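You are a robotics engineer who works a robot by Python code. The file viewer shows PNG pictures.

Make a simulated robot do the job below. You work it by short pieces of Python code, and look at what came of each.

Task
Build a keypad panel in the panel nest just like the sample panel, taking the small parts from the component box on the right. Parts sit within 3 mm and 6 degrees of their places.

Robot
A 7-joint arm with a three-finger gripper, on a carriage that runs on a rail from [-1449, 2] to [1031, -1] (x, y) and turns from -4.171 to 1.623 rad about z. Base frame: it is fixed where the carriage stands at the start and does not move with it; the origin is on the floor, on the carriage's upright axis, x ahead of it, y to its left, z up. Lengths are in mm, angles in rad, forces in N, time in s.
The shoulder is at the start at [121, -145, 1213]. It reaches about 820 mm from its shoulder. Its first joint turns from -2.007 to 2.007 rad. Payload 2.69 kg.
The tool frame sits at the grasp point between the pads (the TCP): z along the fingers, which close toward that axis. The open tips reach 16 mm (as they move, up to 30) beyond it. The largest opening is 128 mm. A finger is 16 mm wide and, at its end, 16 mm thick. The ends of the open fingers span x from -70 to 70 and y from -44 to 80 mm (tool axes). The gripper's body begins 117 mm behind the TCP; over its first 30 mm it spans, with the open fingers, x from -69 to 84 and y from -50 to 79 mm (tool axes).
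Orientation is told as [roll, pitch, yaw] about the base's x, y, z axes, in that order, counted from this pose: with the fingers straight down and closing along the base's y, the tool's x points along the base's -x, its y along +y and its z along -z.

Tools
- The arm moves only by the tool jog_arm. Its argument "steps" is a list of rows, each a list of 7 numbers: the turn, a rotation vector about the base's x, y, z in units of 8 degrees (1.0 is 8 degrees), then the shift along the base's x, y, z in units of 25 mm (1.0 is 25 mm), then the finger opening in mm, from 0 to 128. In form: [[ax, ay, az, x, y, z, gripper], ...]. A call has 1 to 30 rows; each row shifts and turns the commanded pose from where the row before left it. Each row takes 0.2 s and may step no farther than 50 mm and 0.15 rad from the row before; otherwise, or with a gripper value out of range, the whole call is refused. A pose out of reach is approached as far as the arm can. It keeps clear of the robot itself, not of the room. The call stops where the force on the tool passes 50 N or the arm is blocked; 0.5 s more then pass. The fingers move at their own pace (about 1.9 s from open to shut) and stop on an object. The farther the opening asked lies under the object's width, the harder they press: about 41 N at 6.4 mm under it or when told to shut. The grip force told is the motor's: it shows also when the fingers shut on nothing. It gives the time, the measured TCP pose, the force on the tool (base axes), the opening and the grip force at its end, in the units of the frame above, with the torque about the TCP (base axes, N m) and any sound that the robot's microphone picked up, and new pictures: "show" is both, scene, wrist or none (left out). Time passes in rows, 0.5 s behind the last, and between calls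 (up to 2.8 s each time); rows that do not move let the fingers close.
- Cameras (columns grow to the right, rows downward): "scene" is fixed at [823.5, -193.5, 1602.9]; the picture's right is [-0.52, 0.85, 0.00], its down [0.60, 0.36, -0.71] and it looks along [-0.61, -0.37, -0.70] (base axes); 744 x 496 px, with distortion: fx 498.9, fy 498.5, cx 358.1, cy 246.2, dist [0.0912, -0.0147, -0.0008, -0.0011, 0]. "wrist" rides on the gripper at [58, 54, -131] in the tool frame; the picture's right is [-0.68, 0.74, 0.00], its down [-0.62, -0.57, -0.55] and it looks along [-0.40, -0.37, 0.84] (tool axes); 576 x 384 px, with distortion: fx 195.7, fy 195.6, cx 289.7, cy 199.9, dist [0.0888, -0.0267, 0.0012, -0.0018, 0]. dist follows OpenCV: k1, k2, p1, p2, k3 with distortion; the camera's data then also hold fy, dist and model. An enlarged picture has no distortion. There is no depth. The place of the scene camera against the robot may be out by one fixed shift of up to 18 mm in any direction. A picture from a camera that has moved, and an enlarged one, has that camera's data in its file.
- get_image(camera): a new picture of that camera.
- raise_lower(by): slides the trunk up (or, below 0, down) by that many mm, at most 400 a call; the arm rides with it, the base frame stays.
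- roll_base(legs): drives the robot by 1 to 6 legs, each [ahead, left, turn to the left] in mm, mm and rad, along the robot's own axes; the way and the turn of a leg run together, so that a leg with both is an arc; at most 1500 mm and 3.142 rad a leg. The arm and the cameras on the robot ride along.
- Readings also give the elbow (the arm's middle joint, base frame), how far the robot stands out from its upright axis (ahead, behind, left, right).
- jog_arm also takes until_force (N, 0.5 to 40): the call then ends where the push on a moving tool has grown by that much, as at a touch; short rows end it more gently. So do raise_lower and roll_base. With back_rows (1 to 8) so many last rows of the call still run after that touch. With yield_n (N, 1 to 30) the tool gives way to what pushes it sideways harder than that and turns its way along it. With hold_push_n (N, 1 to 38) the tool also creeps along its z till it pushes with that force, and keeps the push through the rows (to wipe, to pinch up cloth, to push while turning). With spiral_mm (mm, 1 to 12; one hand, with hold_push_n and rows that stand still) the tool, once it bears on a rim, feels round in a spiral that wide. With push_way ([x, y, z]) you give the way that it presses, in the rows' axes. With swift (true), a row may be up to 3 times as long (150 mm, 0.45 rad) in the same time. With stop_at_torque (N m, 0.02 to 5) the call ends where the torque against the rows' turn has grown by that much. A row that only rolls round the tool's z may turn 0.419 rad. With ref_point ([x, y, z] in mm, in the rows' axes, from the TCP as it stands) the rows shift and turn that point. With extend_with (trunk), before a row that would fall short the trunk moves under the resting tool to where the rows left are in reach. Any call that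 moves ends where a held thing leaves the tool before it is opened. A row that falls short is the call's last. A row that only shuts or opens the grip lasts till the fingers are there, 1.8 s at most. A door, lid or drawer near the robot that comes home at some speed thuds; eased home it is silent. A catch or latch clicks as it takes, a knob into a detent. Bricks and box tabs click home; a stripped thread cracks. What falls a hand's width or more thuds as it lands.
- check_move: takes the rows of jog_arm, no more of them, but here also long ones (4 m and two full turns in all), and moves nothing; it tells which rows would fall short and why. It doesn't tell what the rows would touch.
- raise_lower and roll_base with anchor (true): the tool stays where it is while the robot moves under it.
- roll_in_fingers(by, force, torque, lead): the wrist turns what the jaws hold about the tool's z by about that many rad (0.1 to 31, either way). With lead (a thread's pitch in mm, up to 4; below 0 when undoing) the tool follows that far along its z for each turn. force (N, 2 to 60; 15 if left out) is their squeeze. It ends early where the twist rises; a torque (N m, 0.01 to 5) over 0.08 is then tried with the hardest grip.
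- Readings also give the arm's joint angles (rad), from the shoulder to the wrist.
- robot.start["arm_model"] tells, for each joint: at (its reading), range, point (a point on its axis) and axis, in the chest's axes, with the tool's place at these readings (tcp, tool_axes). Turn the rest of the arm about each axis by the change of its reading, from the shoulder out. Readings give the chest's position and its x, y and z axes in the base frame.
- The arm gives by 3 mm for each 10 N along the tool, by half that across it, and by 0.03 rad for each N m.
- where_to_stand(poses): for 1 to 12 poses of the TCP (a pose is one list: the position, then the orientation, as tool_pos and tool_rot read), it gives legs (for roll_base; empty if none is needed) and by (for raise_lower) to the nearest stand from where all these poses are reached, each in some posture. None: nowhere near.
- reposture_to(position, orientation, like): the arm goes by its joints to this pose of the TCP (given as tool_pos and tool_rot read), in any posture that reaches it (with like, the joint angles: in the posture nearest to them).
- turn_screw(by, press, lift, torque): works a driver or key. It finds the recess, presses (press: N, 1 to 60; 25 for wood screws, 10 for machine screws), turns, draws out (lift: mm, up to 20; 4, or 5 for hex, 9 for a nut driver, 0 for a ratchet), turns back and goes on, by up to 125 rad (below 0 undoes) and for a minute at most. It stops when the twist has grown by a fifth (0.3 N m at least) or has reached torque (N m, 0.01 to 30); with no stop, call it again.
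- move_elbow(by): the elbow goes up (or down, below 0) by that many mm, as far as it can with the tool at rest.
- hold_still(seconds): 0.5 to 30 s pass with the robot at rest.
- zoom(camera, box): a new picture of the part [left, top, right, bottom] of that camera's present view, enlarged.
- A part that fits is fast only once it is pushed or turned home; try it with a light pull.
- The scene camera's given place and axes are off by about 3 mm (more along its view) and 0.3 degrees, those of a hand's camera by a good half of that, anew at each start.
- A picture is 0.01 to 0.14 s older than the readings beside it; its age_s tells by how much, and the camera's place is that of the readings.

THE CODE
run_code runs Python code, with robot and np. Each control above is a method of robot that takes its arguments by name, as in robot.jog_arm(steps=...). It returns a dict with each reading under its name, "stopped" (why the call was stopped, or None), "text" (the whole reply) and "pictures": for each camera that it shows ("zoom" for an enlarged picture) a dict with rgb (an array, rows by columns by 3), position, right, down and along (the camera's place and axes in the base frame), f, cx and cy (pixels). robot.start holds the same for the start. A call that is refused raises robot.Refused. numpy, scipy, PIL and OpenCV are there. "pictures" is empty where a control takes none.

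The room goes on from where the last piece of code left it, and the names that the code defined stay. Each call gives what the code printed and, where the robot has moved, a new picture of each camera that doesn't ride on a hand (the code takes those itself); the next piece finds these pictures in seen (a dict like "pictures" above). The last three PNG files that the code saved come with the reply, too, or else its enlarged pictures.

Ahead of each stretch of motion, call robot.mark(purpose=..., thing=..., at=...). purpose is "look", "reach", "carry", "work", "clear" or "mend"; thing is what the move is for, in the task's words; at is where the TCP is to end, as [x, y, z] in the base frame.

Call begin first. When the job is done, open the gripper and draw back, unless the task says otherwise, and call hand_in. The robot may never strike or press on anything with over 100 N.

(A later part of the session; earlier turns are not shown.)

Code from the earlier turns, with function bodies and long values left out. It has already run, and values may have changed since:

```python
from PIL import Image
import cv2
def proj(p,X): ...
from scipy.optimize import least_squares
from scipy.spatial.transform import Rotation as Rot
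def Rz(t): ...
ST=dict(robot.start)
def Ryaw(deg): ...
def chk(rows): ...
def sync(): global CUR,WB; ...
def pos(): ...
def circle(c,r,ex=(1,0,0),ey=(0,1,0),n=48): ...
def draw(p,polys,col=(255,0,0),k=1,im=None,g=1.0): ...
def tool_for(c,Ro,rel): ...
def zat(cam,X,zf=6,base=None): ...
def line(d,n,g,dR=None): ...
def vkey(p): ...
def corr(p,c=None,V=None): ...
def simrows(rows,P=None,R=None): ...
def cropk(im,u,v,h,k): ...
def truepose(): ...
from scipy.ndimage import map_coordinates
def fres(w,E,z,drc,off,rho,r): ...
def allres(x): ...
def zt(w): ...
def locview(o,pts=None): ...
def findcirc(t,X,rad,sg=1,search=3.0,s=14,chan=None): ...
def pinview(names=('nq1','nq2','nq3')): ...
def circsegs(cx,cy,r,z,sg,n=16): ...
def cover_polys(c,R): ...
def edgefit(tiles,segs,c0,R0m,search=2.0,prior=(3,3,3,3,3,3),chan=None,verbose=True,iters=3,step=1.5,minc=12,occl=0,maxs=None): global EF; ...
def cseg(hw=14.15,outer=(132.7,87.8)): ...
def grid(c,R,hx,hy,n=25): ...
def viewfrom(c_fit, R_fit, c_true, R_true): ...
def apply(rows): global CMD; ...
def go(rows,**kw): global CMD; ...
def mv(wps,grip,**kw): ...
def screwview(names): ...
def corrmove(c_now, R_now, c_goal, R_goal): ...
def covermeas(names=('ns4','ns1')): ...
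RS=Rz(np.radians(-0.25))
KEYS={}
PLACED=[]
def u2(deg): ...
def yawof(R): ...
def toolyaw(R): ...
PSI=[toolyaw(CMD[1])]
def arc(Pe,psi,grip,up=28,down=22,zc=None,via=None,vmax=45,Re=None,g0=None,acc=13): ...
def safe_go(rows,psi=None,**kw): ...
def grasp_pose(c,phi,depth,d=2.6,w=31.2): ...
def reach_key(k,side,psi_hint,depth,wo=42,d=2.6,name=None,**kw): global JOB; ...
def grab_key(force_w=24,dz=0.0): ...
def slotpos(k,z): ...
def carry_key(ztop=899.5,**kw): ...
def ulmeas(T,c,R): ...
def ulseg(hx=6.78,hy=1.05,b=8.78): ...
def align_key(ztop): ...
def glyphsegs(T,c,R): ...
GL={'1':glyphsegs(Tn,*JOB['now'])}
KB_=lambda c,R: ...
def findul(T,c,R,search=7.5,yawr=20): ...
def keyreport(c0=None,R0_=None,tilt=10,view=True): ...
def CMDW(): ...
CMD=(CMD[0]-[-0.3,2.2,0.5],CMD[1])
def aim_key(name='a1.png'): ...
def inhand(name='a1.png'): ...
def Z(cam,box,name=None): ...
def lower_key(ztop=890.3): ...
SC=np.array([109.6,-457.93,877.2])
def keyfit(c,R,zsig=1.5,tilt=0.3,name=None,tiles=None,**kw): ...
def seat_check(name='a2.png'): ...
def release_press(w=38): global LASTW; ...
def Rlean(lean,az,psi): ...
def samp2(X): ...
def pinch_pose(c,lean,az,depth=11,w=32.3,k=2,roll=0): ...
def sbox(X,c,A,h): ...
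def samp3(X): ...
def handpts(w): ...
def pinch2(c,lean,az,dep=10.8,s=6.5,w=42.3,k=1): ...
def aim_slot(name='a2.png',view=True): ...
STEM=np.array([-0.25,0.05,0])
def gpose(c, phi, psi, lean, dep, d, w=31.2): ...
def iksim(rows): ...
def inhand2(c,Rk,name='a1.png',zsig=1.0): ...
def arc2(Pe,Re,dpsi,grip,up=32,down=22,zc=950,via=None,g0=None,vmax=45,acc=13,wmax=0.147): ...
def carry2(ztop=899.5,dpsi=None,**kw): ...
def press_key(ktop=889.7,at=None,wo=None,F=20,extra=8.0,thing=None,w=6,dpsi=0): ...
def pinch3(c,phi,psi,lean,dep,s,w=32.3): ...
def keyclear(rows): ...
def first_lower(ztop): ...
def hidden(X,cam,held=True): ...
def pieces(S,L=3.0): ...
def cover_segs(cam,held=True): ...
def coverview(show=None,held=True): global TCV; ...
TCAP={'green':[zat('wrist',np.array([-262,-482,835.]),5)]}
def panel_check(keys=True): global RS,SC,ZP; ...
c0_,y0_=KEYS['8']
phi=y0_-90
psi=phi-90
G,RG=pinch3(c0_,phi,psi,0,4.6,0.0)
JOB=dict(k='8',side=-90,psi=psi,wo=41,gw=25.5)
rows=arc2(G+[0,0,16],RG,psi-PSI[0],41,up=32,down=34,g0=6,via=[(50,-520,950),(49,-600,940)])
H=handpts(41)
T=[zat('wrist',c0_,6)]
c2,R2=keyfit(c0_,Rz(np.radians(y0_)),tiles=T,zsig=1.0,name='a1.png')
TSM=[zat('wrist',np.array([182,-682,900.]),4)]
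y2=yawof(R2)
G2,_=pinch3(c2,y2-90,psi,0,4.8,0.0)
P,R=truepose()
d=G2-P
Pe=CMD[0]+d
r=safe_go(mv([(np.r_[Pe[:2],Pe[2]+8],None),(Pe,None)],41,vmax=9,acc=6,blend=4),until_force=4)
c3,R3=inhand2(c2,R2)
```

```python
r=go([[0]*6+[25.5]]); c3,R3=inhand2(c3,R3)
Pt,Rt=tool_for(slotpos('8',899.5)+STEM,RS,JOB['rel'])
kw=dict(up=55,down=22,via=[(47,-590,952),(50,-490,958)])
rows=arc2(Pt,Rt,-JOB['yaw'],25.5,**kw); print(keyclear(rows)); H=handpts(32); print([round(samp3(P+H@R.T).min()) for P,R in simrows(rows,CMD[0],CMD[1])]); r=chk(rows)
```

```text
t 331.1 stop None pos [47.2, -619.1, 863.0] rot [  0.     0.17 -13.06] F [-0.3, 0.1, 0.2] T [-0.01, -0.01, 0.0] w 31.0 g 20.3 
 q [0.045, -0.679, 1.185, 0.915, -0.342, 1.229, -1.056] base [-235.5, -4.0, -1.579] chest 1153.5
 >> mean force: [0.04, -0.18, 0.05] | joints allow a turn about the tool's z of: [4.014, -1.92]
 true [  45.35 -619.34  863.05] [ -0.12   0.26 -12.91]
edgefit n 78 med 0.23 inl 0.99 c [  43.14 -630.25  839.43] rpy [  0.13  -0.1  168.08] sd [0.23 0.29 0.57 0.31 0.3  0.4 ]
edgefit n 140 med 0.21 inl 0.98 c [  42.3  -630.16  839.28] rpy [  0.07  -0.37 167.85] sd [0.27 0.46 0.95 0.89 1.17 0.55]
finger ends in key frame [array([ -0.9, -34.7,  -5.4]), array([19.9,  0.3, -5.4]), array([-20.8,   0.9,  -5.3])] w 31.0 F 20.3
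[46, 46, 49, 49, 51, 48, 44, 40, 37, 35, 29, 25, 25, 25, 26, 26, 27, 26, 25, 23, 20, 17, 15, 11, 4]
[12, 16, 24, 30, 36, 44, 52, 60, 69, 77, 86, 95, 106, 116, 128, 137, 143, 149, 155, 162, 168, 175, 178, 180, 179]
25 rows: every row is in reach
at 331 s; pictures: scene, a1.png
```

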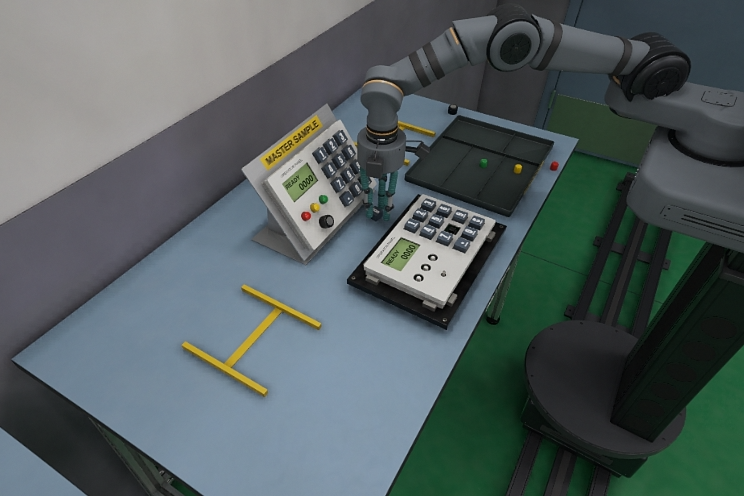

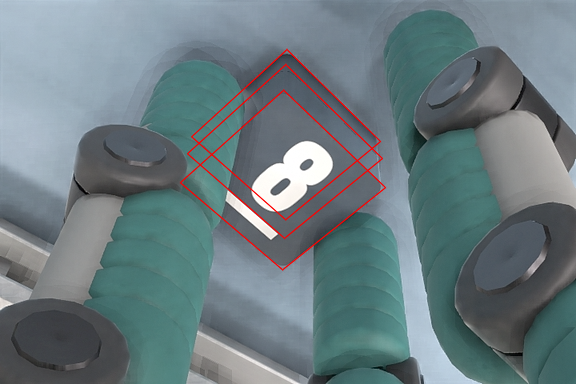

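```python
carry2(**kw)
```

```text
t 336.6 stop None pos [50.8, -451.1, 922.9] rot [  0.     0.   178.76] F [0.5, -1.1, -0.3] T [0.03, 0.01, 0.04] w 31.0 g 20.4 
 q [0.483, -1.45, 0.843, 1.405, -0.281, 1.045, 2.274] base [-235.5, -4.0, -1.579] chest 1157.9
 >> joints allow a turn about the tool's z of: [0.698, -5.236]
 true [  51.64 -451.67  923.18] [ -0.03  -0.14 178.84]
edgefit n 233 med 0.13 inl 0.99 c [ 110.78 -458.21  877.39] rpy [ 0.08  0.16 -0.04] sd [0.07 0.06 0.09 0.11 0.06 0.03]
view [-1.85  0.35 -0.14 -1.33 -2.85 -2.18]
edgefit n 86 med 0.07 inl 1.0 c [  50.2  -440.2   898.99] rpy [-0.1  -0.13 -0.4 ] sd [0.2  0.12 0.26 0.26 0.3  0.41]
edgefit n 347 med 0.16 inl 1.0 c [  50.74 -439.92  898.33] rpy [ 0.24  0.33 -0.39] sd [0.05 0.04 0.09 0.38 0.51 0.26]
scene edges 131 shift by scene [-0.27  0.3  -0.73]
slip in hand [-0.24  0.31 -0.67] 0.1
KEY base off stem [ -0.69  -0.96 880.33] rpy [ 0.24  0.33 -0.39] cmd-true [0.47 1.31 0.48]
at 337 s; pictures: scene, a2.png
```

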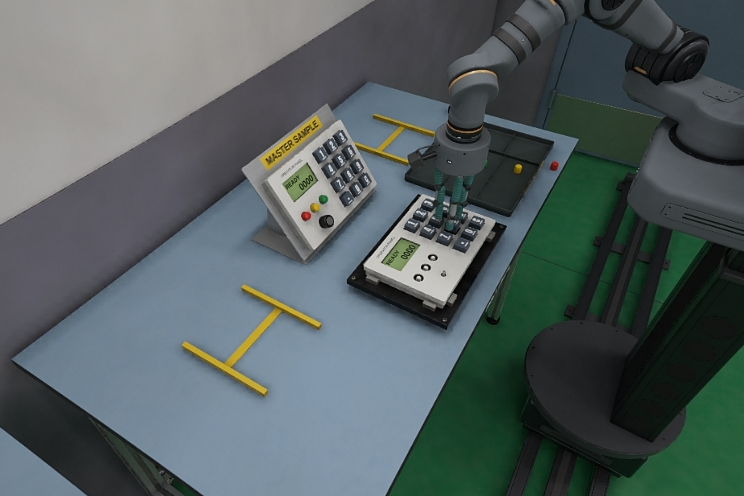

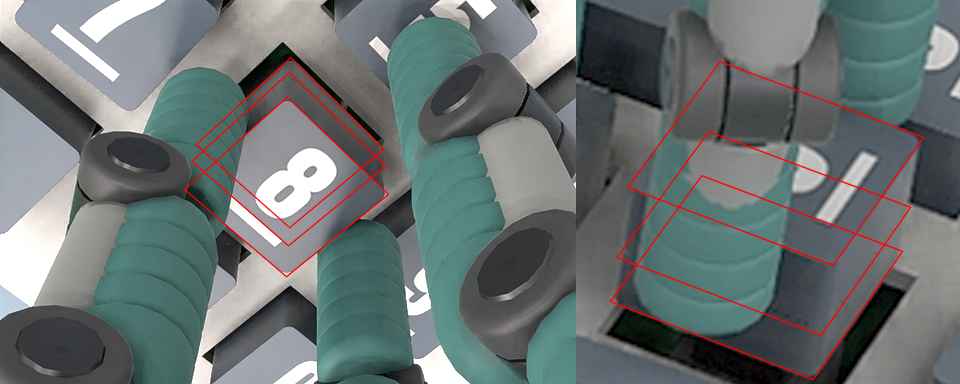

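```python
JOB['off'][1]+=0.1
r=lower_key(ztop=892.2); aim_slot()
```

```text
t 337.6 stop None pos [51.5, -450.6, 919.5] rot [ -0.06   0.06 178.93] F [0.4, 0.7, 4.1] T [0.03, -0.06, 0.02] w 31.0 g 20.7 
 q [0.485, -1.454, 0.85, 1.407, -0.276, 1.033, 2.274] base [-235.4, -4.0, -1.579] chest 1158.0
 >> joints allow a turn about the tool's z of: [0.698, -5.236]
 true [  51.45 -450.57  920.06] [ -0.1    0.15 178.78]
edgefit n 234 med 0.11 inl 1.0 c [ 109.82 -457.06  877.62] rpy [ 0.18 -0.12 -0.16] sd [0.07 0.07 0.09 0.12 0.06 0.03]
view [ 0.06 -0.49 -0.27 -3.21  2.13 -0.12]
edgefit n 109 med 0.2 inl 0.99 c [  51.76 -440.07  895.3 ] rpy [ 0.22  0.31 -0.27] sd [0.11 0.11 0.26 0.25 0.27 0.28]
edgefit n 350 med 0.21 inl 1.0 c [  51.68 -440.01  895.19] rpy [ 0.21  0.47 -0.33] sd [0.05 0.04 0.09 0.38 0.51 0.26]
scene edges 122 shift by scene [-0.16  0.17 -0.4 ]
slip in hand [-0.01  0.02 -0.06] -0.0
KEY base off stem [  0.2   -1.07 877.19] rpy [ 0.21  0.47 -0.33] cmd-true [ 0.2   2.27 -2.57]
at 338 s; pictures: scene, a2.png
```

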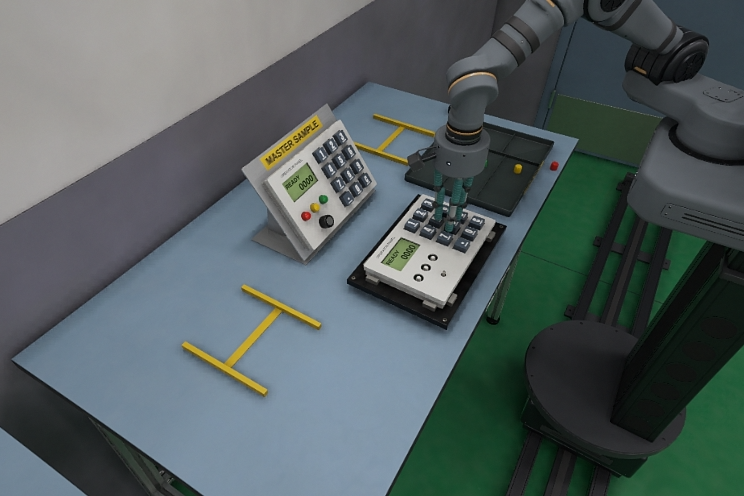

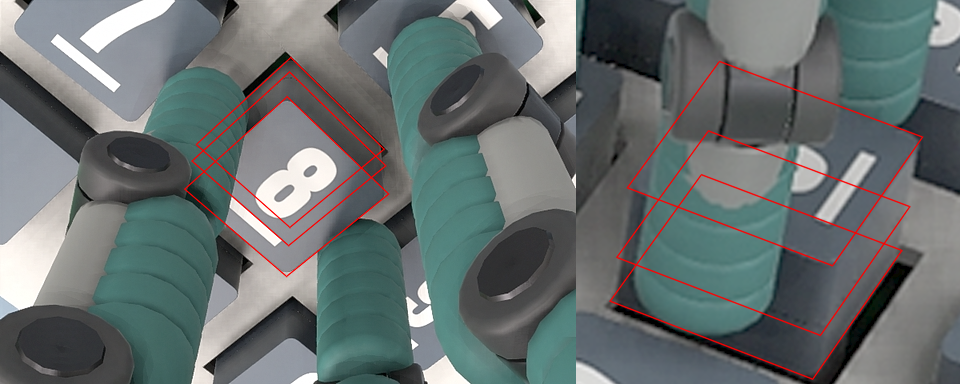

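```python
r=go(line([-0.1,0.9,3.4],1,25.5)+line([0,0,0],1,25.5)+line([0,0,-3.3],2,25.5),until_force=4); aim_slot()
```

```text
t 338.7 stop None pos [51.1, -450.0, 917.4] rot [ -0.06  -0.06 178.82] F [0.4, 0.0, -0.1] T [0.01, 0.02, 0.01] w 31.0 g 20.5 
 q [0.487, -1.456, 0.852, 1.41, -0.276, 1.03, 2.279] base [-235.5, -4.0, -1.579] chest 1157.9
 >> joints allow a turn about the tool's z of: [0.698, -5.236]
 true [  50.86 -449.4   917.21] [ -0.08  -0.03 178.86]
edgefit n 240 med 0.1 inl 1.0 c [ 109.76 -456.76  875.56] rpy [ 0.13  0.03 -0.07] sd [0.06 0.06 0.08 0.11 0.06 0.03]
view [-0.4  -0.94  1.74 -2.29 -0.47 -1.71]
edgefit n 108 med 0.18 inl 1.0 c [  51.1  -439.12  894.32] rpy [ 0.28  0.48 -0.25] sd [0.11 0.11 0.26 0.26 0.27 0.28]
edgefit n 354 med 0.19 inl 1.0 c [  51.05 -439.09  894.27] rpy [ 0.21  0.51 -0.36] sd [0.05 0.04 0.09 0.37 0.5  0.26]
scene edges 126 shift by scene [-0.14  0.16 -0.38]
slip in hand [ 0.   -0.01  0.01] -0.0
KEY base off stem [ -0.44  -0.15 876.27] rpy [ 0.21  0.51 -0.36] cmd-true [ 0.72  2.25 -1.53]
at 339 s; pictures: scene, a2.png
```

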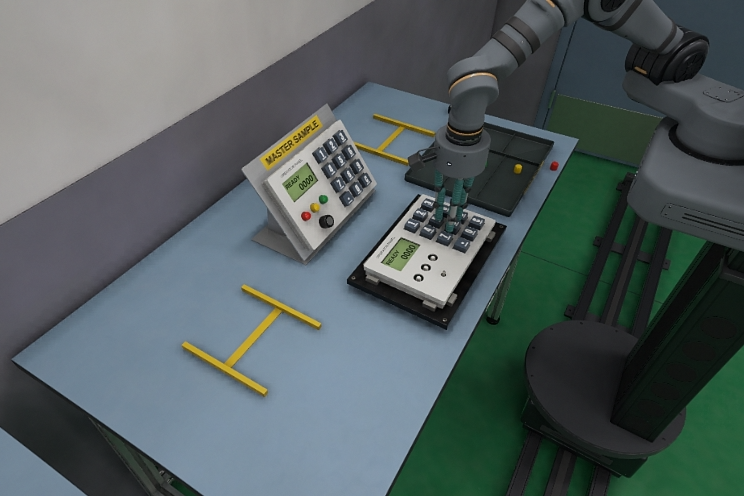

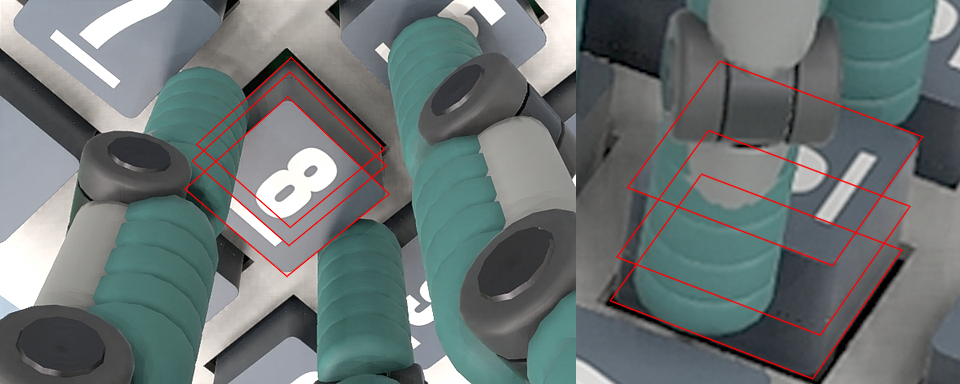

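```python
r=go(line([0.4,0,-1.4],1,25.5),until_force=4)
robot.mark(purpose='clear',thing='key 8',at=[float(v) for v in truepose()[0]])
r=go([[0]*6+[38]]); LASTW=[38]
d=seat_check(); print(CMD[0]-truepose()[0])
```

```text
t 339.1 stop None pos [51.1, -450.0, 917.3] rot [ -0.06  -0.06 178.82] F [-1.1, 0.7, 3.1] T [-0.01, 0.03, -0.05] w 31.0 g 21.1 
 q [0.487, -1.457, 0.852, 1.41, -0.276, 1.028, 2.279] base [-235.5, -4.0, -1.579] chest 1157.9
 >> joints allow a turn about the tool's z of: [0.698, -5.236]
 true [  50.85 -449.38  917.09] [ -0.08   0.   178.85]
t 339.7 stop None pos [51.4, -450.2, 917.5] rot [ -0.06   0.06 178.82] F [0.2, -0.4, 4.1] T [-0.01, 0.0, -0.03] w 37.4 g 0.1 
 q [0.487, -1.457, 0.852, 1.408, -0.276, 1.028, 2.279] base [-235.4, -4.0, -1.579] chest 1157.9
 >> mean force: [0.28, -0.58, 2.47] | joints allow a turn about the tool's z of: [0.698, -5.236]
 true [  51.18 -449.58  917.29] [ -0.04   0.06 178.85]
edgefit n 240 med 0.11 inl 1.0 c [ 109.73 -456.89  876.43] rpy [ 0.1   0.03 -0.05] sd [0.07 0.06 0.08 0.1  0.06 0.03]
view [-0.38 -0.91  0.85 -1.76 -0.49 -2.04]
edgefit n 139 med 0.22 inl 0.99 c [  51.82 -438.89  889.65] rpy [-0.01  0.   -0.02] sd [0.1  0.11 0.25 0.25 0.26 0.27]
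edgefit n 390 med 0.19 inl 1.0 c [  51.64 -438.7   889.2 ] rpy [ 0.29  0.41 -0.11] sd [0.04 0.04 0.09 0.38 0.41 0.24]
key off slot [  0.06   0.23 889.2 ] yaw -0.1
[ 0.76  2.3  -2.15]
at 340 s; pictures: scene, a2.png
```

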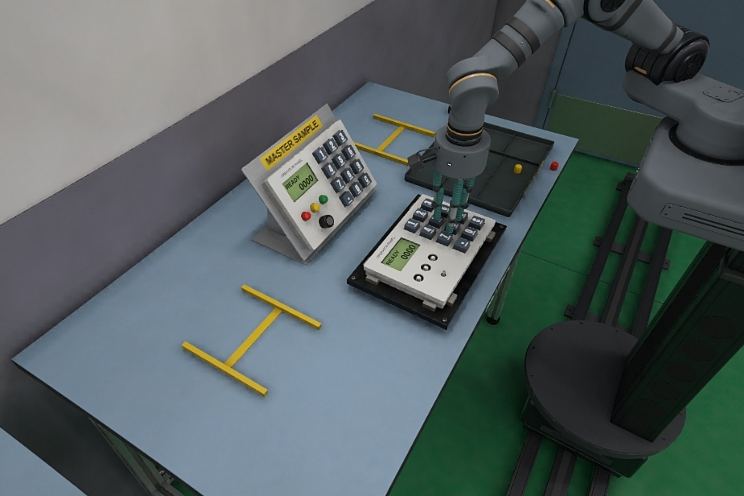

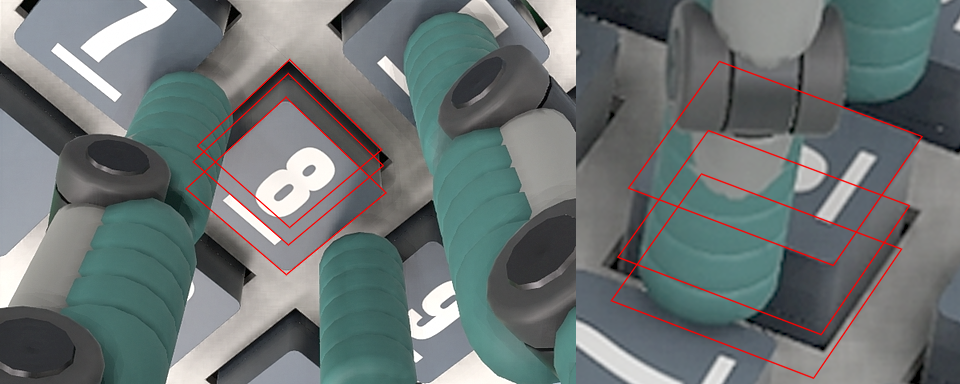

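```python
r=press_key(ktop=891.5)
if 'snap' in r['text']: PLACED.append('8')
print(PLACED,CMD[0]-pos())
zz=Z('scene',[455,135,579,218],'a1.png')
Image.fromarray(np.hstack([TCAP[k][0]['rgb'] for k in TCAP])).save('a2.png')
Image.fromarray(TSM[0]['rgb']).save('a3.png')
```

```text
t 341.6 stop None pos [51.8, -437.4, 915.6] rot [  0.23   0.17 178.88] F [-1.5, -1.0, 17.8] T [0.05, 0.03, 0.01] w 5.9 g 1.3 
 q [0.503, -1.496, 0.848, 1.438, -0.265, 0.993, 2.313] base [-235.5, -4.0, -1.579] chest 1156.9
 >> joints allow a turn about the tool's z of: [0.698, -5.236] | heard: snap
 true [  50.91 -438.31  915.48] [  0.22   0.22 178.88]
['1', '4', '7', '.', '9', 'C', '3', '6', '2', '0', '5', '8'] [ 1.18  1.73 -8.76]
at 342 s; pictures: scene, a1.png, a2.png, a3.png
```

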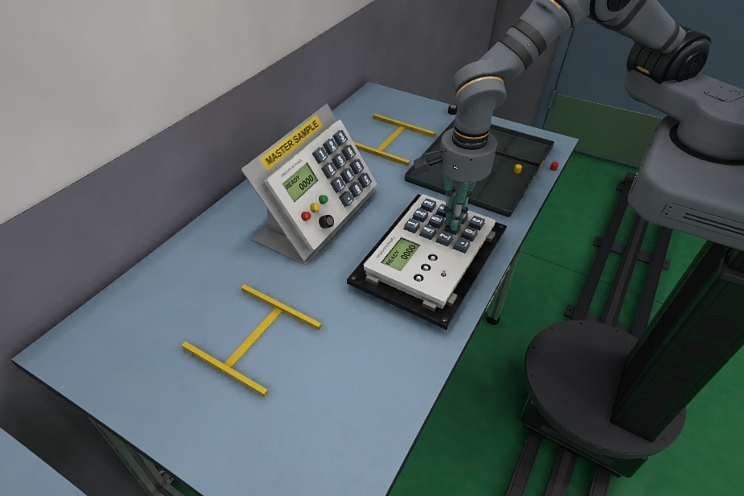

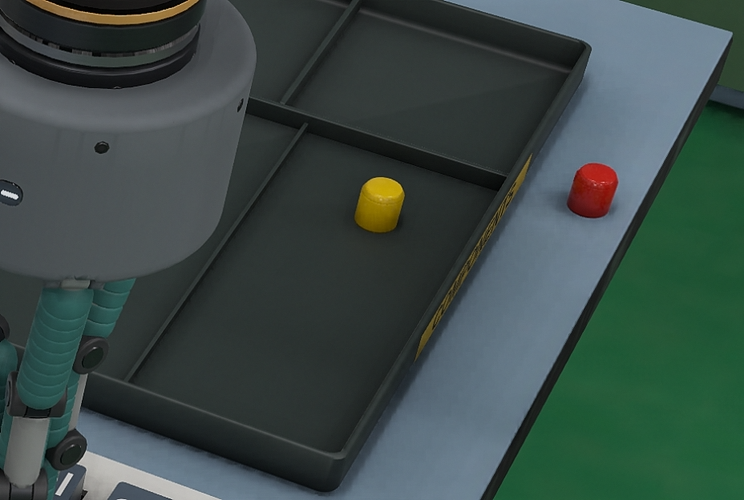

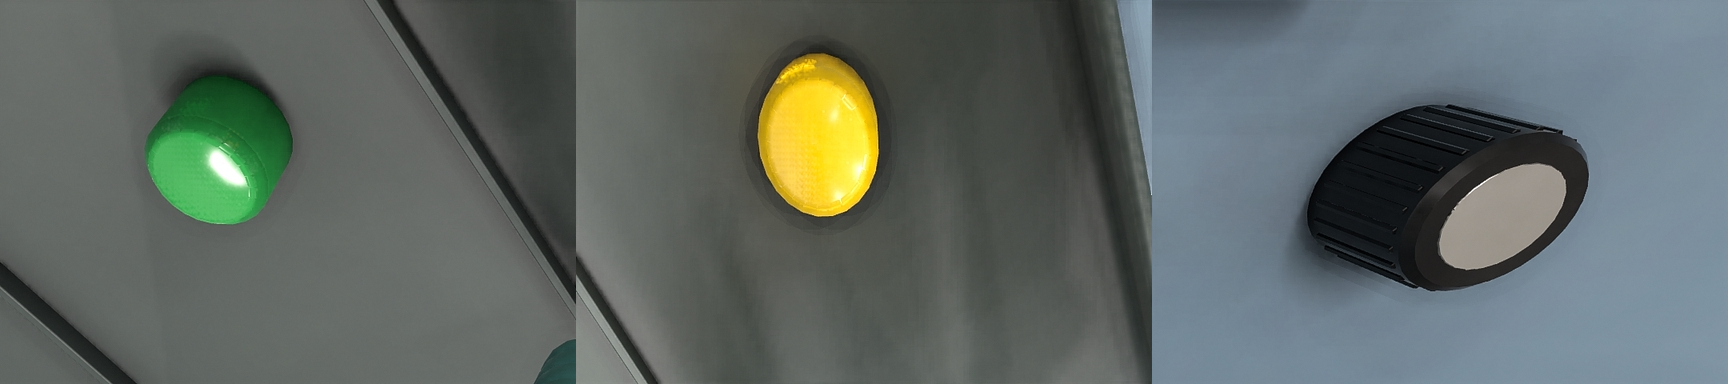

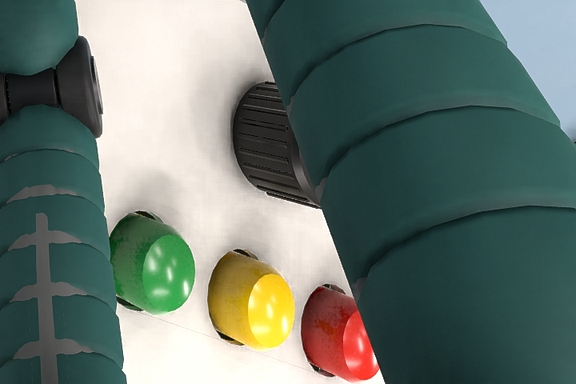

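```python
CH={'green':[-0.3,1,-0.7],'yellow':[0.6,0.4,-1],'red':[1,-0.7,-0.3]}
def capsdf(X,c,ax_,sh):
    Rr,H,rt,dome=sh; v=X-c; z=v@ax_; rho=np.linalg.norm(v-z[...,None]*ax_,axis=-1); zz_=z+dome*(rho/Rr)**2
    a=rho-(Rr-rt); b=zz_+rt; top=np.hypot(np.maximum(a,0),np.maximum(b,0))+np.minimum(np.maximum(a,b),0)-rt
    return np.maximum(top,-H-z)
def rays(t,uv):
    q=corr(t); d=(uv[:,:1]-q['cx'])/q['f']*q['right']+(uv[:,1:]-q['cy'])/q['f']*q['down']+q['along']; return q['position'],d/np.linalg.norm(d,axis=1)[:,None]
def cap_outline(t,name,c,rad=17):
    f=cv2.GaussianBlur(t['rgb'].astype(np.float32),(0,0),0.7); g=f@np.array(CH[name],np.float32); q=corr(t); u,v=proj(q,c-[0,0,9])[0]; rp=rad*q['f']/((c-q['position'])@q['along'])*1.25
    yy,xx=np.mgrid[:g.shape[0],:g.shape[1]]; roi=np.hypot(xx-u,yy-v)<rp; sat=g/(f.max(2)+12); m=(sat>0.36)&(g>22)&roi
    n,lab,st,cen=cv2.connectedComponentsWithStats(m.astype(np.uint8)); i=1+np.argmax(st[1:,4]); cs,_=cv2.findContours((lab==i).astype(np.uint8),cv2.RETR_EXTERNAL,cv2.CHAIN_APPROX_NONE); C=max(cs,key=len)[:,0].astype(float)
    tn=np.roll(C,-4,0)-np.roll(C,4,0); tn/=np.linalg.norm(tn,axis=1)[:,None]+1e-9; N=np.c_[tn[:,1],-tn[:,0]]; N*=np.sign(((C-C.mean(0))*N).sum()); out=[]; ss=np.arange(-3,3.01,0.25)
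    for p,nn in zip(C[::2],N[::2]):
        o=p+5*nn
        if not(4<o[0]<g.shape[1]-5 and 4<o[1]<g.shape[0]-5): continue
        r_,g_,b_=f[int(o[1]),int(o[0])]
        if g_-r_>0.2*g_+3 and b_-r_>0.15*g_+3 and g_>=b_-4: continue
        pr=map_coordinates(g,[p[1]+ss*nn[1],p[0]+ss*nn[0]],order=1); d=np.clip(-np.gradient(pr),0,None)**2
        if d.sum()>0: out.append(p+(d*ss).sum()/d.sum()*nn)
    return np.array(out)
def capfit(tiles,name,c0,sh=None,free=False,prior=(5,5,1),tilt=0.3,ax0=np.array([0,0,1.]),zmin=None,verbose=True):
    sh=np.array(CAPSH if sh is None else sh,float); U=[cap_outline(t,name,c0) for t in tiles]; Rs=[rays(t,u) for t,u in zip(tiles,U)]; ss=np.arange(-22,22,0.2)
    def un(x): return c0+x[:3],Rot.from_rotvec(np.radians([x[3],x[4],0])).apply(ax0),sh+(x[5:9] if free else 0)
    def res(x):
        c,a,s=un(x); o=[]
        for p,d in Rs:
            t0=(c-9*a-p)@d.T; X=p+(t0[:,None]+ss)[...,None]*d[:,None]; o.append(capsdf(X,c,a,s).min(1))
        return np.r_[np.concatenate(o)/0.25,x[:3]/np.array(prior),x[3:5]/tilt,x[5:]/3]
    x=np.zeros(9 if free else 5); s=least_squares(res,x,loss='soft_l1',diff_step=None); s=least_squares(res,s.x,loss='cauchy'); c,a,shp=un(s.x); n=sum(len(u) for u in U); e=s.fun[:n]*0.25
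    global CF; CF=dict(U=U,e=e,inl=float((np.abs(e)<0.3).mean()),n=[len(u) for u in U])
    if verbose: print(name,'top',c,'tilt',np.round(s.x[3:5],1),'shape',shp,'n',CF['n'],'med',round(float(np.median(np.abs(e))),2),'inl',round(CF['inl'],2))
    return c,a,shp
CAPSH=[9,20,3,0.5]
cy_,_,shp=capfit([zz,TCAP['yellow'][0]],'yellow',np.array([-283,-400,844.]),free=True,prior=(8,8,5))
cy_,_,shp2=capfit([zz],'yellow',cy_,sh=shp,free=True,prior=(8,8,0.1))
cr_,_,_=capfit([zz],'red',np.array([-340,-325,820.7+shp[1]]),sh=shp,prior=(10,10,0.05))
cg_,_,_=capfit([TCAP['green'][0]],'green',np.array([-262,-482,cy_[2]]),sh=shp,prior=(10,10,0.05),free=True)
```

```text
yellow top [-291.07 -403.37  843.86] tilt [-0.  -0.7] shape [ 8.8  18.81 -0.2   2.67] n [80, 206] med 0.04 inl 0.85
yellow top [-290.96 -402.89  843.86] tilt [0.1 0.1] shape [ 8.81 18.79 -0.2   2.73] n [80] med 0.04 inl 0.91
red top [-355.3  -328.52  839.51] tilt [0.1 0.1] shape [ 8.8  18.81 -0.2   2.67] n [76] med 0.08 inl 0.89
green top [-271.01 -485.31  843.86] tilt [-0.1  0.2] shape [ 8.18 16.93 -0.97  0.33] n [194] med 0.13 inl 0.92
at 342 s; pictures: none, as the robot has not moved
```

```python
def capsdf(X,c,ax_,sh):
    Rr,H,ch,cz=sh; v=X-c; z=v@ax_; rho=np.linalg.norm(v-z[...,None]*ax_,axis=-1)
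    # side, chamfer, top, base
    nn=np.hypot(ch,cz); cham=((rho-Rr)*cz+(z+cz)*ch)/nn
    return np.max([rho-Rr,cham,z,-H-z],0)
CAPSH=[8.8,18.8,2.5,2.8]
def capdraw(t,c,a=np.array([0,0,1.]),sh=None,k=2,U=None,g=0.9):
    Rr,H,ch,cz=CAPSH if sh is None else sh; ex=np.cross([0,1,0],a); ex/=np.linalg.norm(ex); ey=np.cross(a,ex)
    im=draw(t,[circle(c,Rr-ch,ex,ey),circle(c-cz*a,Rr,ex,ey),circle(c-H*a,Rr,ex,ey)],k=k,g=g).copy()
    for p in (U if U is not None else []): cv2.circle(im,(int(p[0]*k+0.5*(k-1)),int(p[1]*k+0.5*(k-1))),1,(0,255,255),-1)
    return im
cy_,_,shp=capfit([zz,TCAP['yellow'][0]],'yellow',cy_,free=True,prior=(8,8,5)); U=CF['U']
i1=capdraw(TCAP['yellow'][0],cy_,sh=shp,U=U[1]); u,v=proj(corr(zz),cy_-[0,0,9])[0]; i2=cropk(capdraw(zz,cy_,sh=shp,k=6,U=U[0]),u,v,48,6)
cg_,_,shg=capfit([TCAP['green'][0]],'green',cg_,sh=shp,prior=(10,10,3)); i3=capdraw(TCAP['green'][0],cg_,sh=shp,U=CF['U'][0])
Image.fromarray(np.hstack([i1[:576,200:776],i2[:576,:576],i3[:576,150:726]])).save('a1.png')
```

```text
yellow top [-291.03 -403.39  843.77] tilt [ 0.1 -0.3] shape [ 8.79 18.79  3.81  2.66] n [80, 206] med 0.05 inl 0.86
green top [-270.47 -487.88  841.88] tilt [-0.7 -0.1] shape [ 8.79 18.79  3.81  2.66] n [199] med 0.09 inl 1.0
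at 342 s; pictures: a1.png
```

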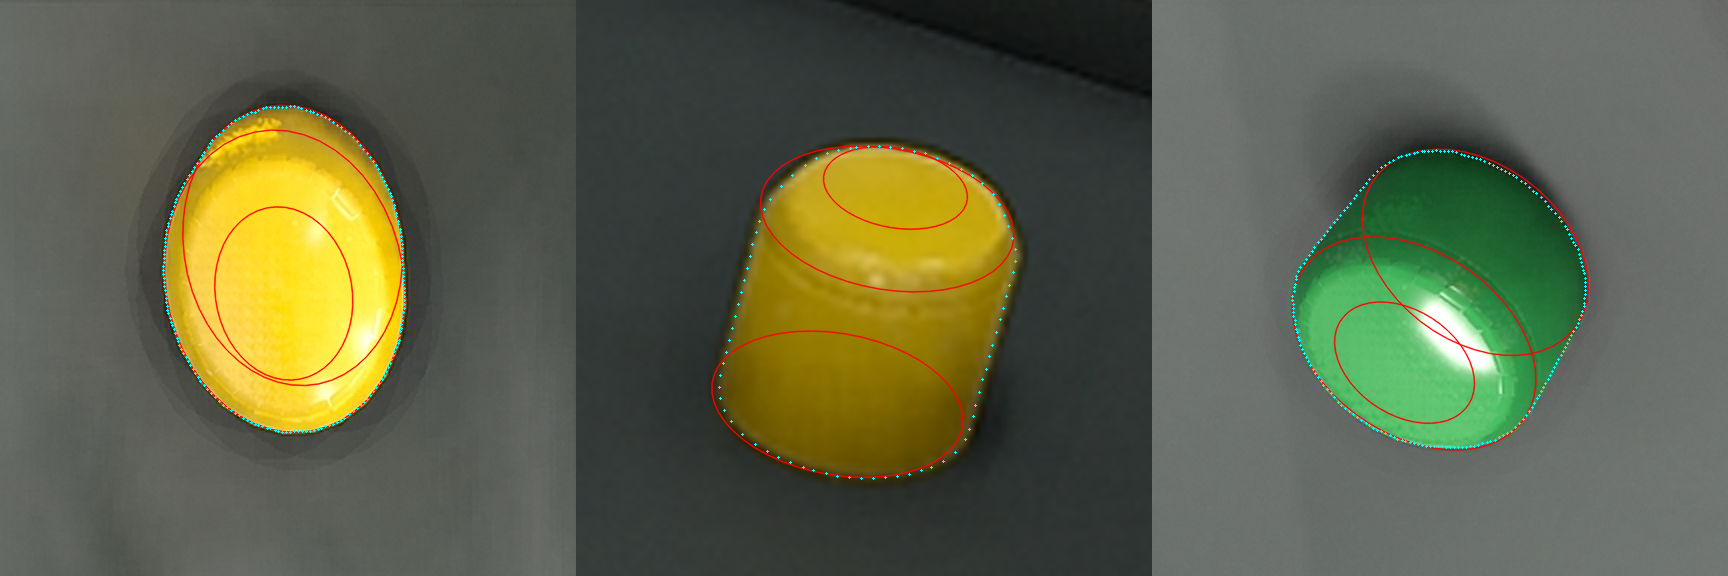

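```python
def capsdf(X,c,ax_,sh):
    Rr,H,rt,tp=sh; v=X-c; z=v@ax_; rho=np.linalg.norm(v-z[...,None]*ax_,axis=-1)
    a=rho-(Rr-tp*(z+H)/H-rt); b=z+rt; top=np.hypot(np.maximum(a,0),np.maximum(b,0))+np.minimum(np.maximum(a,b),0)-rt
    return np.maximum(top,-H-z)
def capdraw(t,c,a=np.array([0,0,1.]),sh=None,k=2,U=None,g=0.9):
    Rr,H,rt,tp=CAPSH if sh is None else sh; ex=np.cross([0,1,0],a); ex/=np.linalg.norm(ex); ey=np.cross(a,ex)
    im=draw(t,[circle(c,Rr-tp-rt,ex,ey),circle(c-H*a,Rr,ex,ey)],k=k,g=g).copy()
    for p in (U if U is not None else []): cv2.circle(im,(int(p[0]*k+0.5*(k-1)),int(p[1]*k+0.5*(k-1))),1,(0,255,255),-1)
    return im
CAPSH=[8.7,18.8,2.5,0.0]
capfit([zz],'yellow',np.array([-291,-403,843.4]),free=True,prior=(8,8,0.1),tilt=0.05)
capfit([zz],'red',np.array([-355,-328.5,839.5]),free=True,prior=(8,8,0.1),tilt=0.05)
capfit(TCAP['yellow'],'yellow',np.array([-291,-403,843.9]),free=True,prior=(8,8,0.1),tilt=0.05)
capfit(TCAP['green'],'green',np.array([-271,-486,843.9]),free=True,prior=(8,8,0.1),tilt=0.05);
```

```text
yellow top [-291.23 -402.93  843.4 ] tilt [0. 0.] shape [ 8.81 18.49  5.02 -0.09] n [80] med 0.02 inl 1.0
red top [-354.98 -328.48  839.5 ] tilt [0. 0.] shape [ 8.61 18.71  5.2  -0.3 ] n [76] med 0.03 inl 1.0
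yellow top [-290.92 -403.48  843.9 ] tilt [ 0. -0.] shape [ 8.83 18.74  4.08 -0.05] n [206] med 0.02 inl 1.0
green top [-270.85 -486.97  843.9 ] tilt [-0.  0.] shape [ 8.8  18.52  5.06 -0.11] n [199] med 0.02 inl 1.0
at 342 s; pictures: none, as the robot has not moved
```

```python
CAPSH=[8.8,18.6,5.0,0.0]
CAPS={'green':np.array([-270.9,-486.8,843.4]),'yellow':np.array([-291.1,-403.1,843.4]),'red':np.array([-355.0,-328.5,839.4])}
LA={'green':39.8,'yellow':71.6,'red':103.4}; LED=np.array([-0.25,0.15,0])
def lamppos(n,z): return np.r_[(SC+RS@np.array([LA[n],20,0]))[:2],z]
def reach_cap(n,psi=-112,depth=10,wo=30,**kw):
    global JOB
    c=CAPS[n]; G=c+[0,0,zt(17.6)-depth]; JOB=dict(k=n,depth=depth,wo=wo,gw=12.0)
    robot.mark(purpose='reach',thing=n+' lamp cap',at=[float(v) for v in G])
    r=safe_go(arc2(G+[0,0.8,depth+10],Ryaw(psi),psi-PSI[0],wo,**dict(dict(up=34,g0=6),**kw)),psi)
    if r is None or r['stopped']: return
    T=[zat('wrist',c-[0,0,6],6)]; c2,a,_=capfit(T,n,c,prior=(5,5,1.0)); Image.fromarray(capdraw(T[0],c2,a,k=1,U=CF['U'][0])).save('a1.png')
    JOB['c']=c2; JOB['delta']=c2+[0,0,zt(17.6)-depth]-truepose()[0]; print('delta',JOB['delta'])
reach_cap('green')
```

```text
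t 344.6 stop None pos [-271.4, -485.7, 881.0] rot [   0.46    0.11 -112.3 ] F [-0.8, -0.1, 0.1] T [0.01, -0.02, -0.02] w 29.9 g 0.2 
 q [1.093, -1.381, 0.752, 1.859, -0.145, 0.611, 0.504] base [-235.5, -4.0, -1.579] chest 1158.7
 >> joints allow a turn about the tool's z of: [2.443, -3.491]
 true [-271.68 -487.34  880.54] [   0.21   -0.02 -112.25]
green top [-270.42 -486.32  843.8 ] tilt [-0.1  0. ] shape [ 8.8 18.6  5.   0. ] n [184] med 0.03 inl 1.0
delta [  1.26   1.02 -18.57]
at 345 s; pictures: scene, a1.png
```

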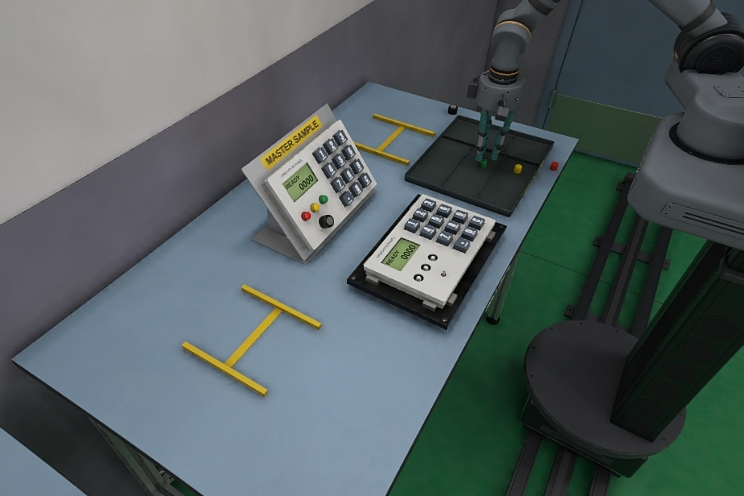

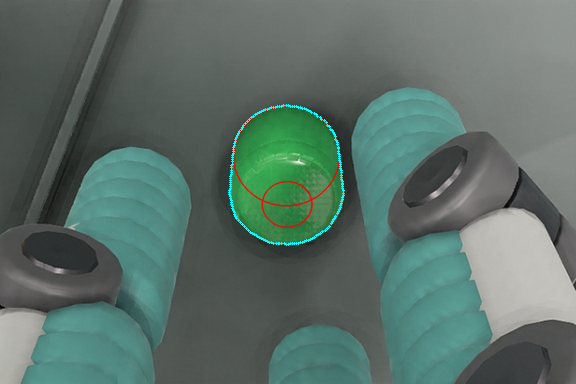

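```python
panel_check()
def grab_cap(dz=-1.0):
    n=JOB['k']; d=JOB['delta']+[0,0,dz]; Pe=CMD[0]+d
    r=go(mv([(np.r_[Pe[:2],Pe[2]+10],None),(Pe,None)],JOB['wo'],vmax=9,acc=6,blend=4),until_force=5)
    if r['stopped']: return
    r=go([[0]*6+[JOB['gw']]]); P,R=truepose(); c=P+R@np.array([0,0,zt(17.6)-JOB['depth']+dz])
    T=[zat('wrist',c-[0,0,6],6)]; c2,a,_=capfit(T,n,c,prior=(1,1,1.0),tilt=2); Image.fromarray(capdraw(T[0],c2,a,k=1,U=CF['U'][0])).save('a1.png')
    JOB['crel']=(R.T@(c2-P),R.T@a); print('in hand',JOB['crel'],'depth',zt(17.6)-JOB['crel'][0][2])
grab_cap()
```

```text
panel shift [ 0.05 -0.03  0.  ] yaw -0.16 560 1.0
 key 1 [ -0.3    0.48 888.29] yaw 0.5 224
 key 2 [ -0.3    0.6  888.53] yaw -0.1 263
 key 3 [ -0.3    0.46 888.14] yaw -0.7 274
 key 4 [ -0.3    0.45 888.43] yaw -2.3 275
 key 5 [ -0.3    0.45 888.45] yaw -0.2 284
 key 6 [ -0.3    0.31 888.11] yaw 1.4 232
 key 7 [ -0.3    0.35 888.46] yaw 1.9 247
 key 8 [ -0.3    0.3  888.33] yaw -0.2 267
 key 9 [ -0.3    0.21 888.14] yaw 1.6 277
 key . [ -0.3    0.34 888.61] yaw -1.1 178
 key 0 [ -0.3    0.16 888.23] yaw 0.5 271
 key C [ -0.3    0.26 888.33] yaw -0.5 278
t 346.1 stop None pos [-268.4, -487.1, 861.9] rot [   0.34   -0.06 -112.36] F [0.7, 1.3, -0.7] T [0.01, 0.0, 0.0] w 29.9 g 0.1 
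 q [1.093, -1.386, 0.806, 1.855, -0.129, 0.553, 0.525] base [-235.5, -4.0, -1.579] chest 1158.7
 >> joints allow a turn about the tool's z of: [2.443, -3.491]
 true [-270.3  -486.74  862.14] [   0.27   -0.08 -112.25]
t 349.4 stop None pos [-269.3, -486.0, 862.4] rot [   0.34   -0.06 -112.24] F [0.1, 1.1, -0.6] T [-0.04, 0.0, -0.01] w 17.4 g 22.9 
 q [1.093, -1.386, 0.805, 1.855, -0.131, 0.555, 0.525] base [-235.5, -4.0, -1.579] chest 1158.7
 >> mean force: [-0.03, 0.03, 0.01] | joints allow a turn about the tool's z of: [2.443, -3.491]
 true [-269.86 -486.39  862.44] [   0.35    0.04 -112.29]
green top [-273.36 -482.76  836.76] tilt [-14.4  -4.4] shape [ 8.8 18.6  5.   0. ] n [95] med 0.17 inl 0.58
in hand (array([ 2.01, -4.77, 25.66]), array([ 0.2 , -0.16, -0.97])) depth 2.5061825234159016
at 349 s; pictures: scene, a1.png
```

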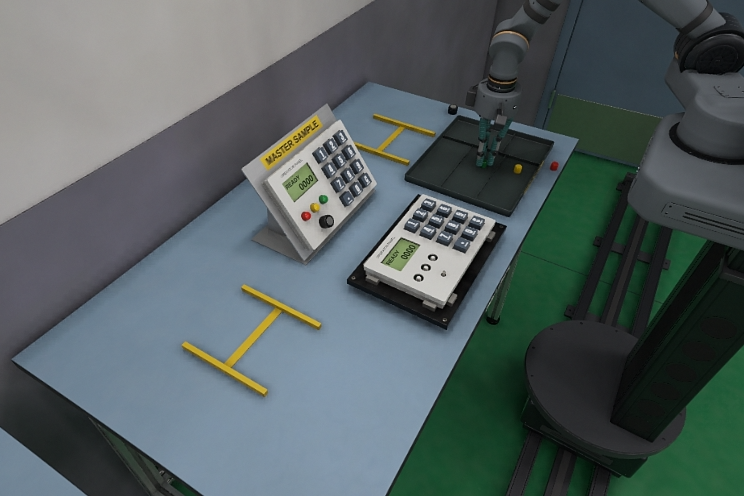

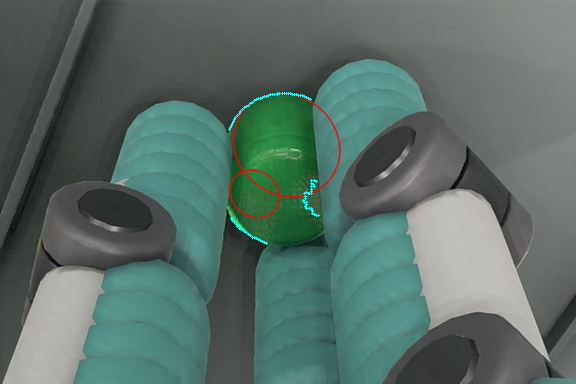

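```python
_co=cap_outline
def cap_outline(t,name,c,rad=17):
    U=_co(t,name,c,rad)
    if len(U)<5: return U
    hull=cv2.convexHull(U.astype(np.float32)); keep=[]
    f=t['rgb'].astype(np.float32); g=f@np.array(CH[name],np.float32); m=proj(corr(t),c-[0,0,9])[0]
    for p in U:
        o=p+6*(p-m)/np.linalg.norm(p-m); o=np.clip(o,0,[g.shape[1]-1,g.shape[0]-1]).astype(int)
        keep.append(abs(cv2.pointPolygonTest(hull,(float(p[0]),float(p[1])),True))<1.5 and g[o[1],o[0]]/(f[o[1],o[0]].max()+12)<0.25)
    U=U[np.array(keep)]
    if GATE and len(U):
        p,d=rays(t,U); ss=np.arange(-22,22,0.2); X=p+(((c-[0,0,9]-p)@d.T)[:,None]+ss)[...,None]*d[:,None]
        U=U[np.abs(capsdf(X,c,np.array([0,0,1.]),CAPSH).min(1))<GATE]
    return U
GATE=1.5
P,R=truepose(); c=P+R@np.array([0,0,zt(17.6)-10]); T=[zat('wrist',c-[0,0,6],6)]
c2,a,_=capfit(T,'green',c,prior=(0.5,0.5,1.0),tilt=1,ax0=-R[:,2]); Image.fromarray(capdraw(T[0],c2,a,k=2,U=CF['U'][0])).save('a1.png')
JOB['crel']=(R.T@(c2-P),R.T@a); print('in hand',JOB['crel'],'depth',zt(17.6)-JOB['crel'][0][2])
```

```text
green top [-269.81 -485.85  843.71] tilt [-0.1 -0.3] shape [ 8.8 18.6  5.   0. ] n [64] med 0.03 inl 1.0
in hand (array([ 0.5 , -0.28, 18.74]), array([-0., -0., -1.])) depth 9.430577158780657
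at 349 s; pictures: a1.png
```

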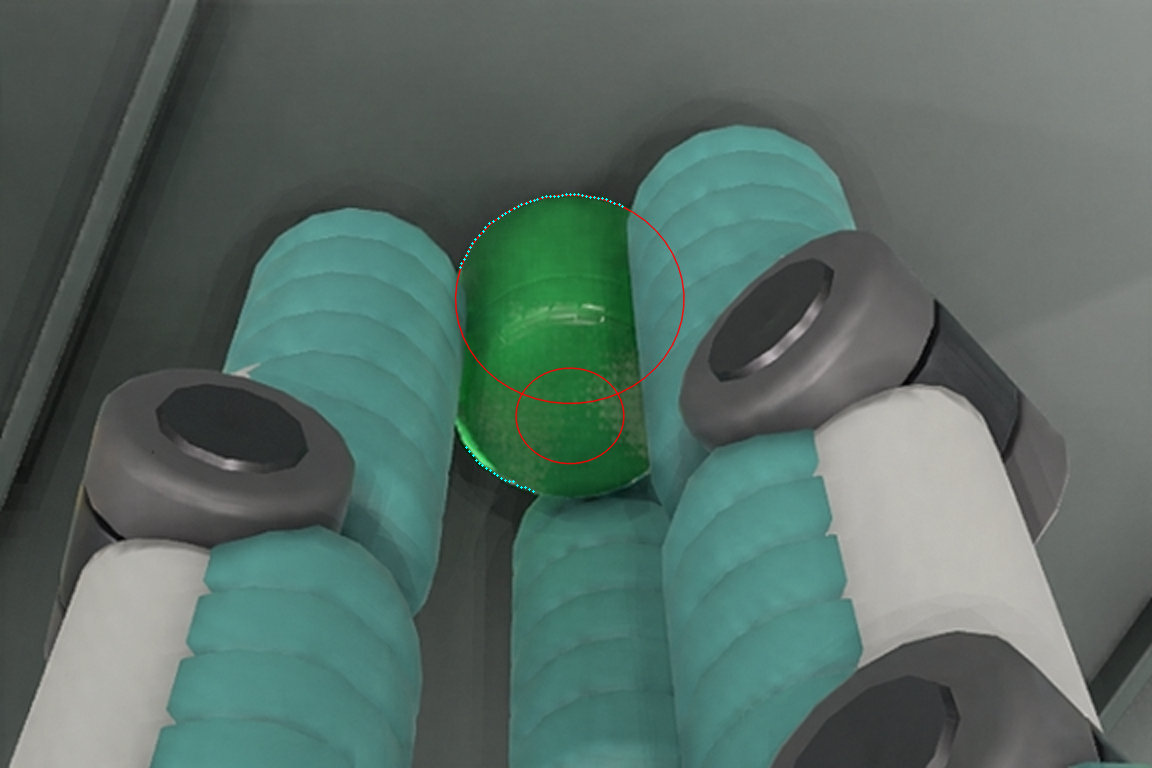

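```python
def aim_cap(name='a2.png',view=True):
    n=JOB['k']
    if view: coverview(held=False)
    P,R=truepose(); c=P+R@JOB['crel'][0]; a0=R@JOB['crel'][1]
    T=[zat('wrist',c-[0,0,10],6),zat('scene',c)]
    c1,a1,_=capfit(T[:1],n,c,prior=(0.5,0.5,0.5),tilt=1,ax0=a0)
    c2,a,_=capfit(T,n,c,prior=(0.7,0.7,0.7),tilt=1,ax0=a0)
    if CF['inl']<0.8 or CF['n'][1]<10: c2,a=c1,a1; print('wrist only')
    JOB['now']=(c2,a); JOB['off']=c2-CAPSH[1]*a-lamppos(n,0)-LED; print('slip',c2-c,'CAP base off lamp',JOB['off'],'cmd-true',CMD[0]-P)
    i1=capdraw(T[0],c2,a,k=1,U=CF['U'][0]); u,v=proj(corr(T[1]),c2-[0,0,12])[0]; b=cropk(capdraw(T[1],c2,a,k=3,U=CF['U'][1]),u,v,64,3)[:384,:384]
    o=np.zeros((384,960,3),np.uint8); o[:,:576]=i1; o[:b.shape[0],576:576+b.shape[1]]=b; Image.fromarray(o).save(name)
def carry_cap(ztop=899.5,**kw):
    n=JOB['k']; Rt=Ryaw(PSI[0]); Pt=lamppos(n,ztop)+LED-Rt@JOB['crel'][0]+[0.3,1.2,0]
    robot.mark(purpose='carry',thing=n+' lamp cap to its lamp',at=[float(v) for v in Pt-[0,0,8]])
    r=safe_go(arc2(Pt,Rt,0,JOB['gw'],**dict(dict(up=38,down=22,zc=952),**kw)))
    if r is None or r['stopped']: return
    aim_cap()
carry_cap()
```

```text
t 352.8 stop None pos [148.9, -438.0, 918.9] rot [   0.23    0.06 -112.36] F [-0.8, -0.1, -0.1] T [0.01, -0.01, -0.02] w 17.4 g 23.4 
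 q [0.148, -1.225, 0.941, 1.222, -0.309, 1.145, 1.145] base [-235.5, -4.0, -1.579] chest 1159.7
 >> joints allow a turn about the tool's z of: [1.92, -4.014]
 true [ 148.14 -438.4   918.69] [   0.12    0.11 -112.26]
edgefit n 250 med 0.13 inl 1.0 c [ 110.01 -457.2   876.39] rpy [-0.06 -0.09 -0.1 ] sd [0.04 0.07 0.1  0.11 0.05 0.04]
view [-0.11 -1.2   0.69  0.98  1.55 -1.09]
green top [ 147.85 -438.97  900.39] tilt [-0.1  0.8] shape [ 8.8 18.6  5.   0. ] n [50] med 0.06 inl 0.94
green top [ 147.48 -439.1   899.7 ] tilt [0.2 0.5] shape [ 8.8 18.6  5.   0. ] n [50, 27] med 0.07 inl 0.95
slip [-0.27 -0.31 -1.03] CAP base off lamp [ -1.76  -0.94 881.1 ] cmd-true [ 1.76  1.95 -1.23]
at 353 s; pictures: scene, a2.png
```

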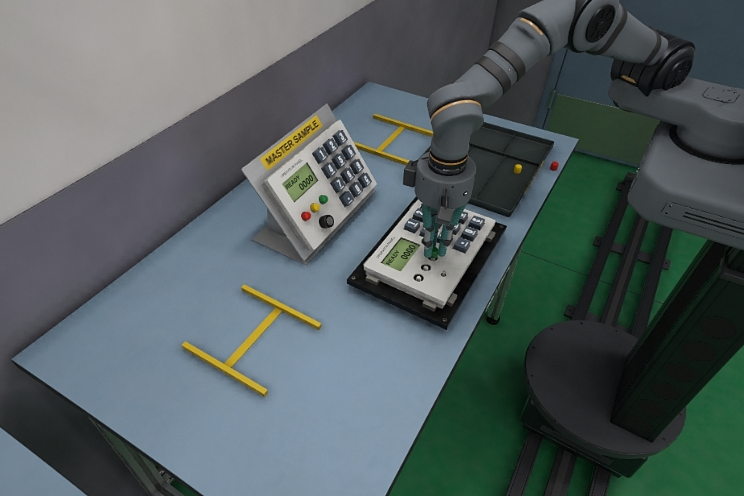

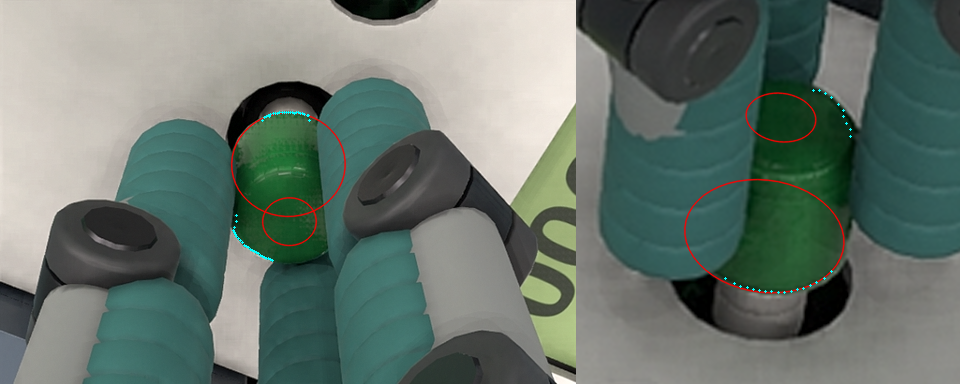

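```python
def lower_cap(ztop=892.0,gain=1.0):
    c,a=JOB['now']; off=JOB['off']; dz=ztop-c[2]; g=JOB['gw']; pre=max(0,-(CMD[0]-truepose()[0])[2]-1.0) if ST['force'][2]>2 else 0
    z1=float(np.clip(878.2-off[2],-1.5,0.4))+pre; n=int(np.ceil(abs(dz-z1)/2.5))
    r=go(line([-gain*off[0],-gain*off[1],z1],1,g)+line([0,0,0],1,g)+line([0,0,dz+pre-z1],n,g),until_force=4); aim_cap(); return r
r=lower_cap(gain=0.85)
```

```text
t 354.1 stop None pos [149.4, -437.4, 910.5] rot [   0.17    0.17 -112.36] F [-0.3, 1.1, 0.0] T [0.02, 0.05, -0.02] w 17.4 g 23.6 
 q [0.147, -1.225, 0.963, 1.218, -0.302, 1.124, 1.154] base [-235.5, -4.0, -1.579] chest 1159.6
 >> joints allow a turn about the tool's z of: [1.92, -4.014]
 true [ 150.21 -436.58  909.19] [  -0.04    0.16 -112.32]
edgefit n 263 med 0.14 inl 1.0 c [ 109.99 -455.8   875.63] rpy [ 0.04  0.14 -0.2 ] sd [0.04 0.07 0.1  0.1  0.05 0.03]
view [-0.83 -2.14  1.8  -0.62 -2.35  0.67]
green top [ 149.51 -438.78  889.89] tilt [-1.5  6.8] shape [ 8.8 18.6  5.   0. ] n [60] med 0.08 inl 1.0
green top [ 150.89 -439.3   893.06] tilt [1.5 7.1] shape [ 8.8 18.6  5.   0. ] n [60, 26] med 0.15 inl 0.73
wrist only
slip [-0.19 -0.54 -2.21] CAP base off lamp [ -1.75  -1.16 871.41] cmd-true [ 1.34  2.2  -0.3 ]
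at 354 s; pictures: scene, a2.png
```

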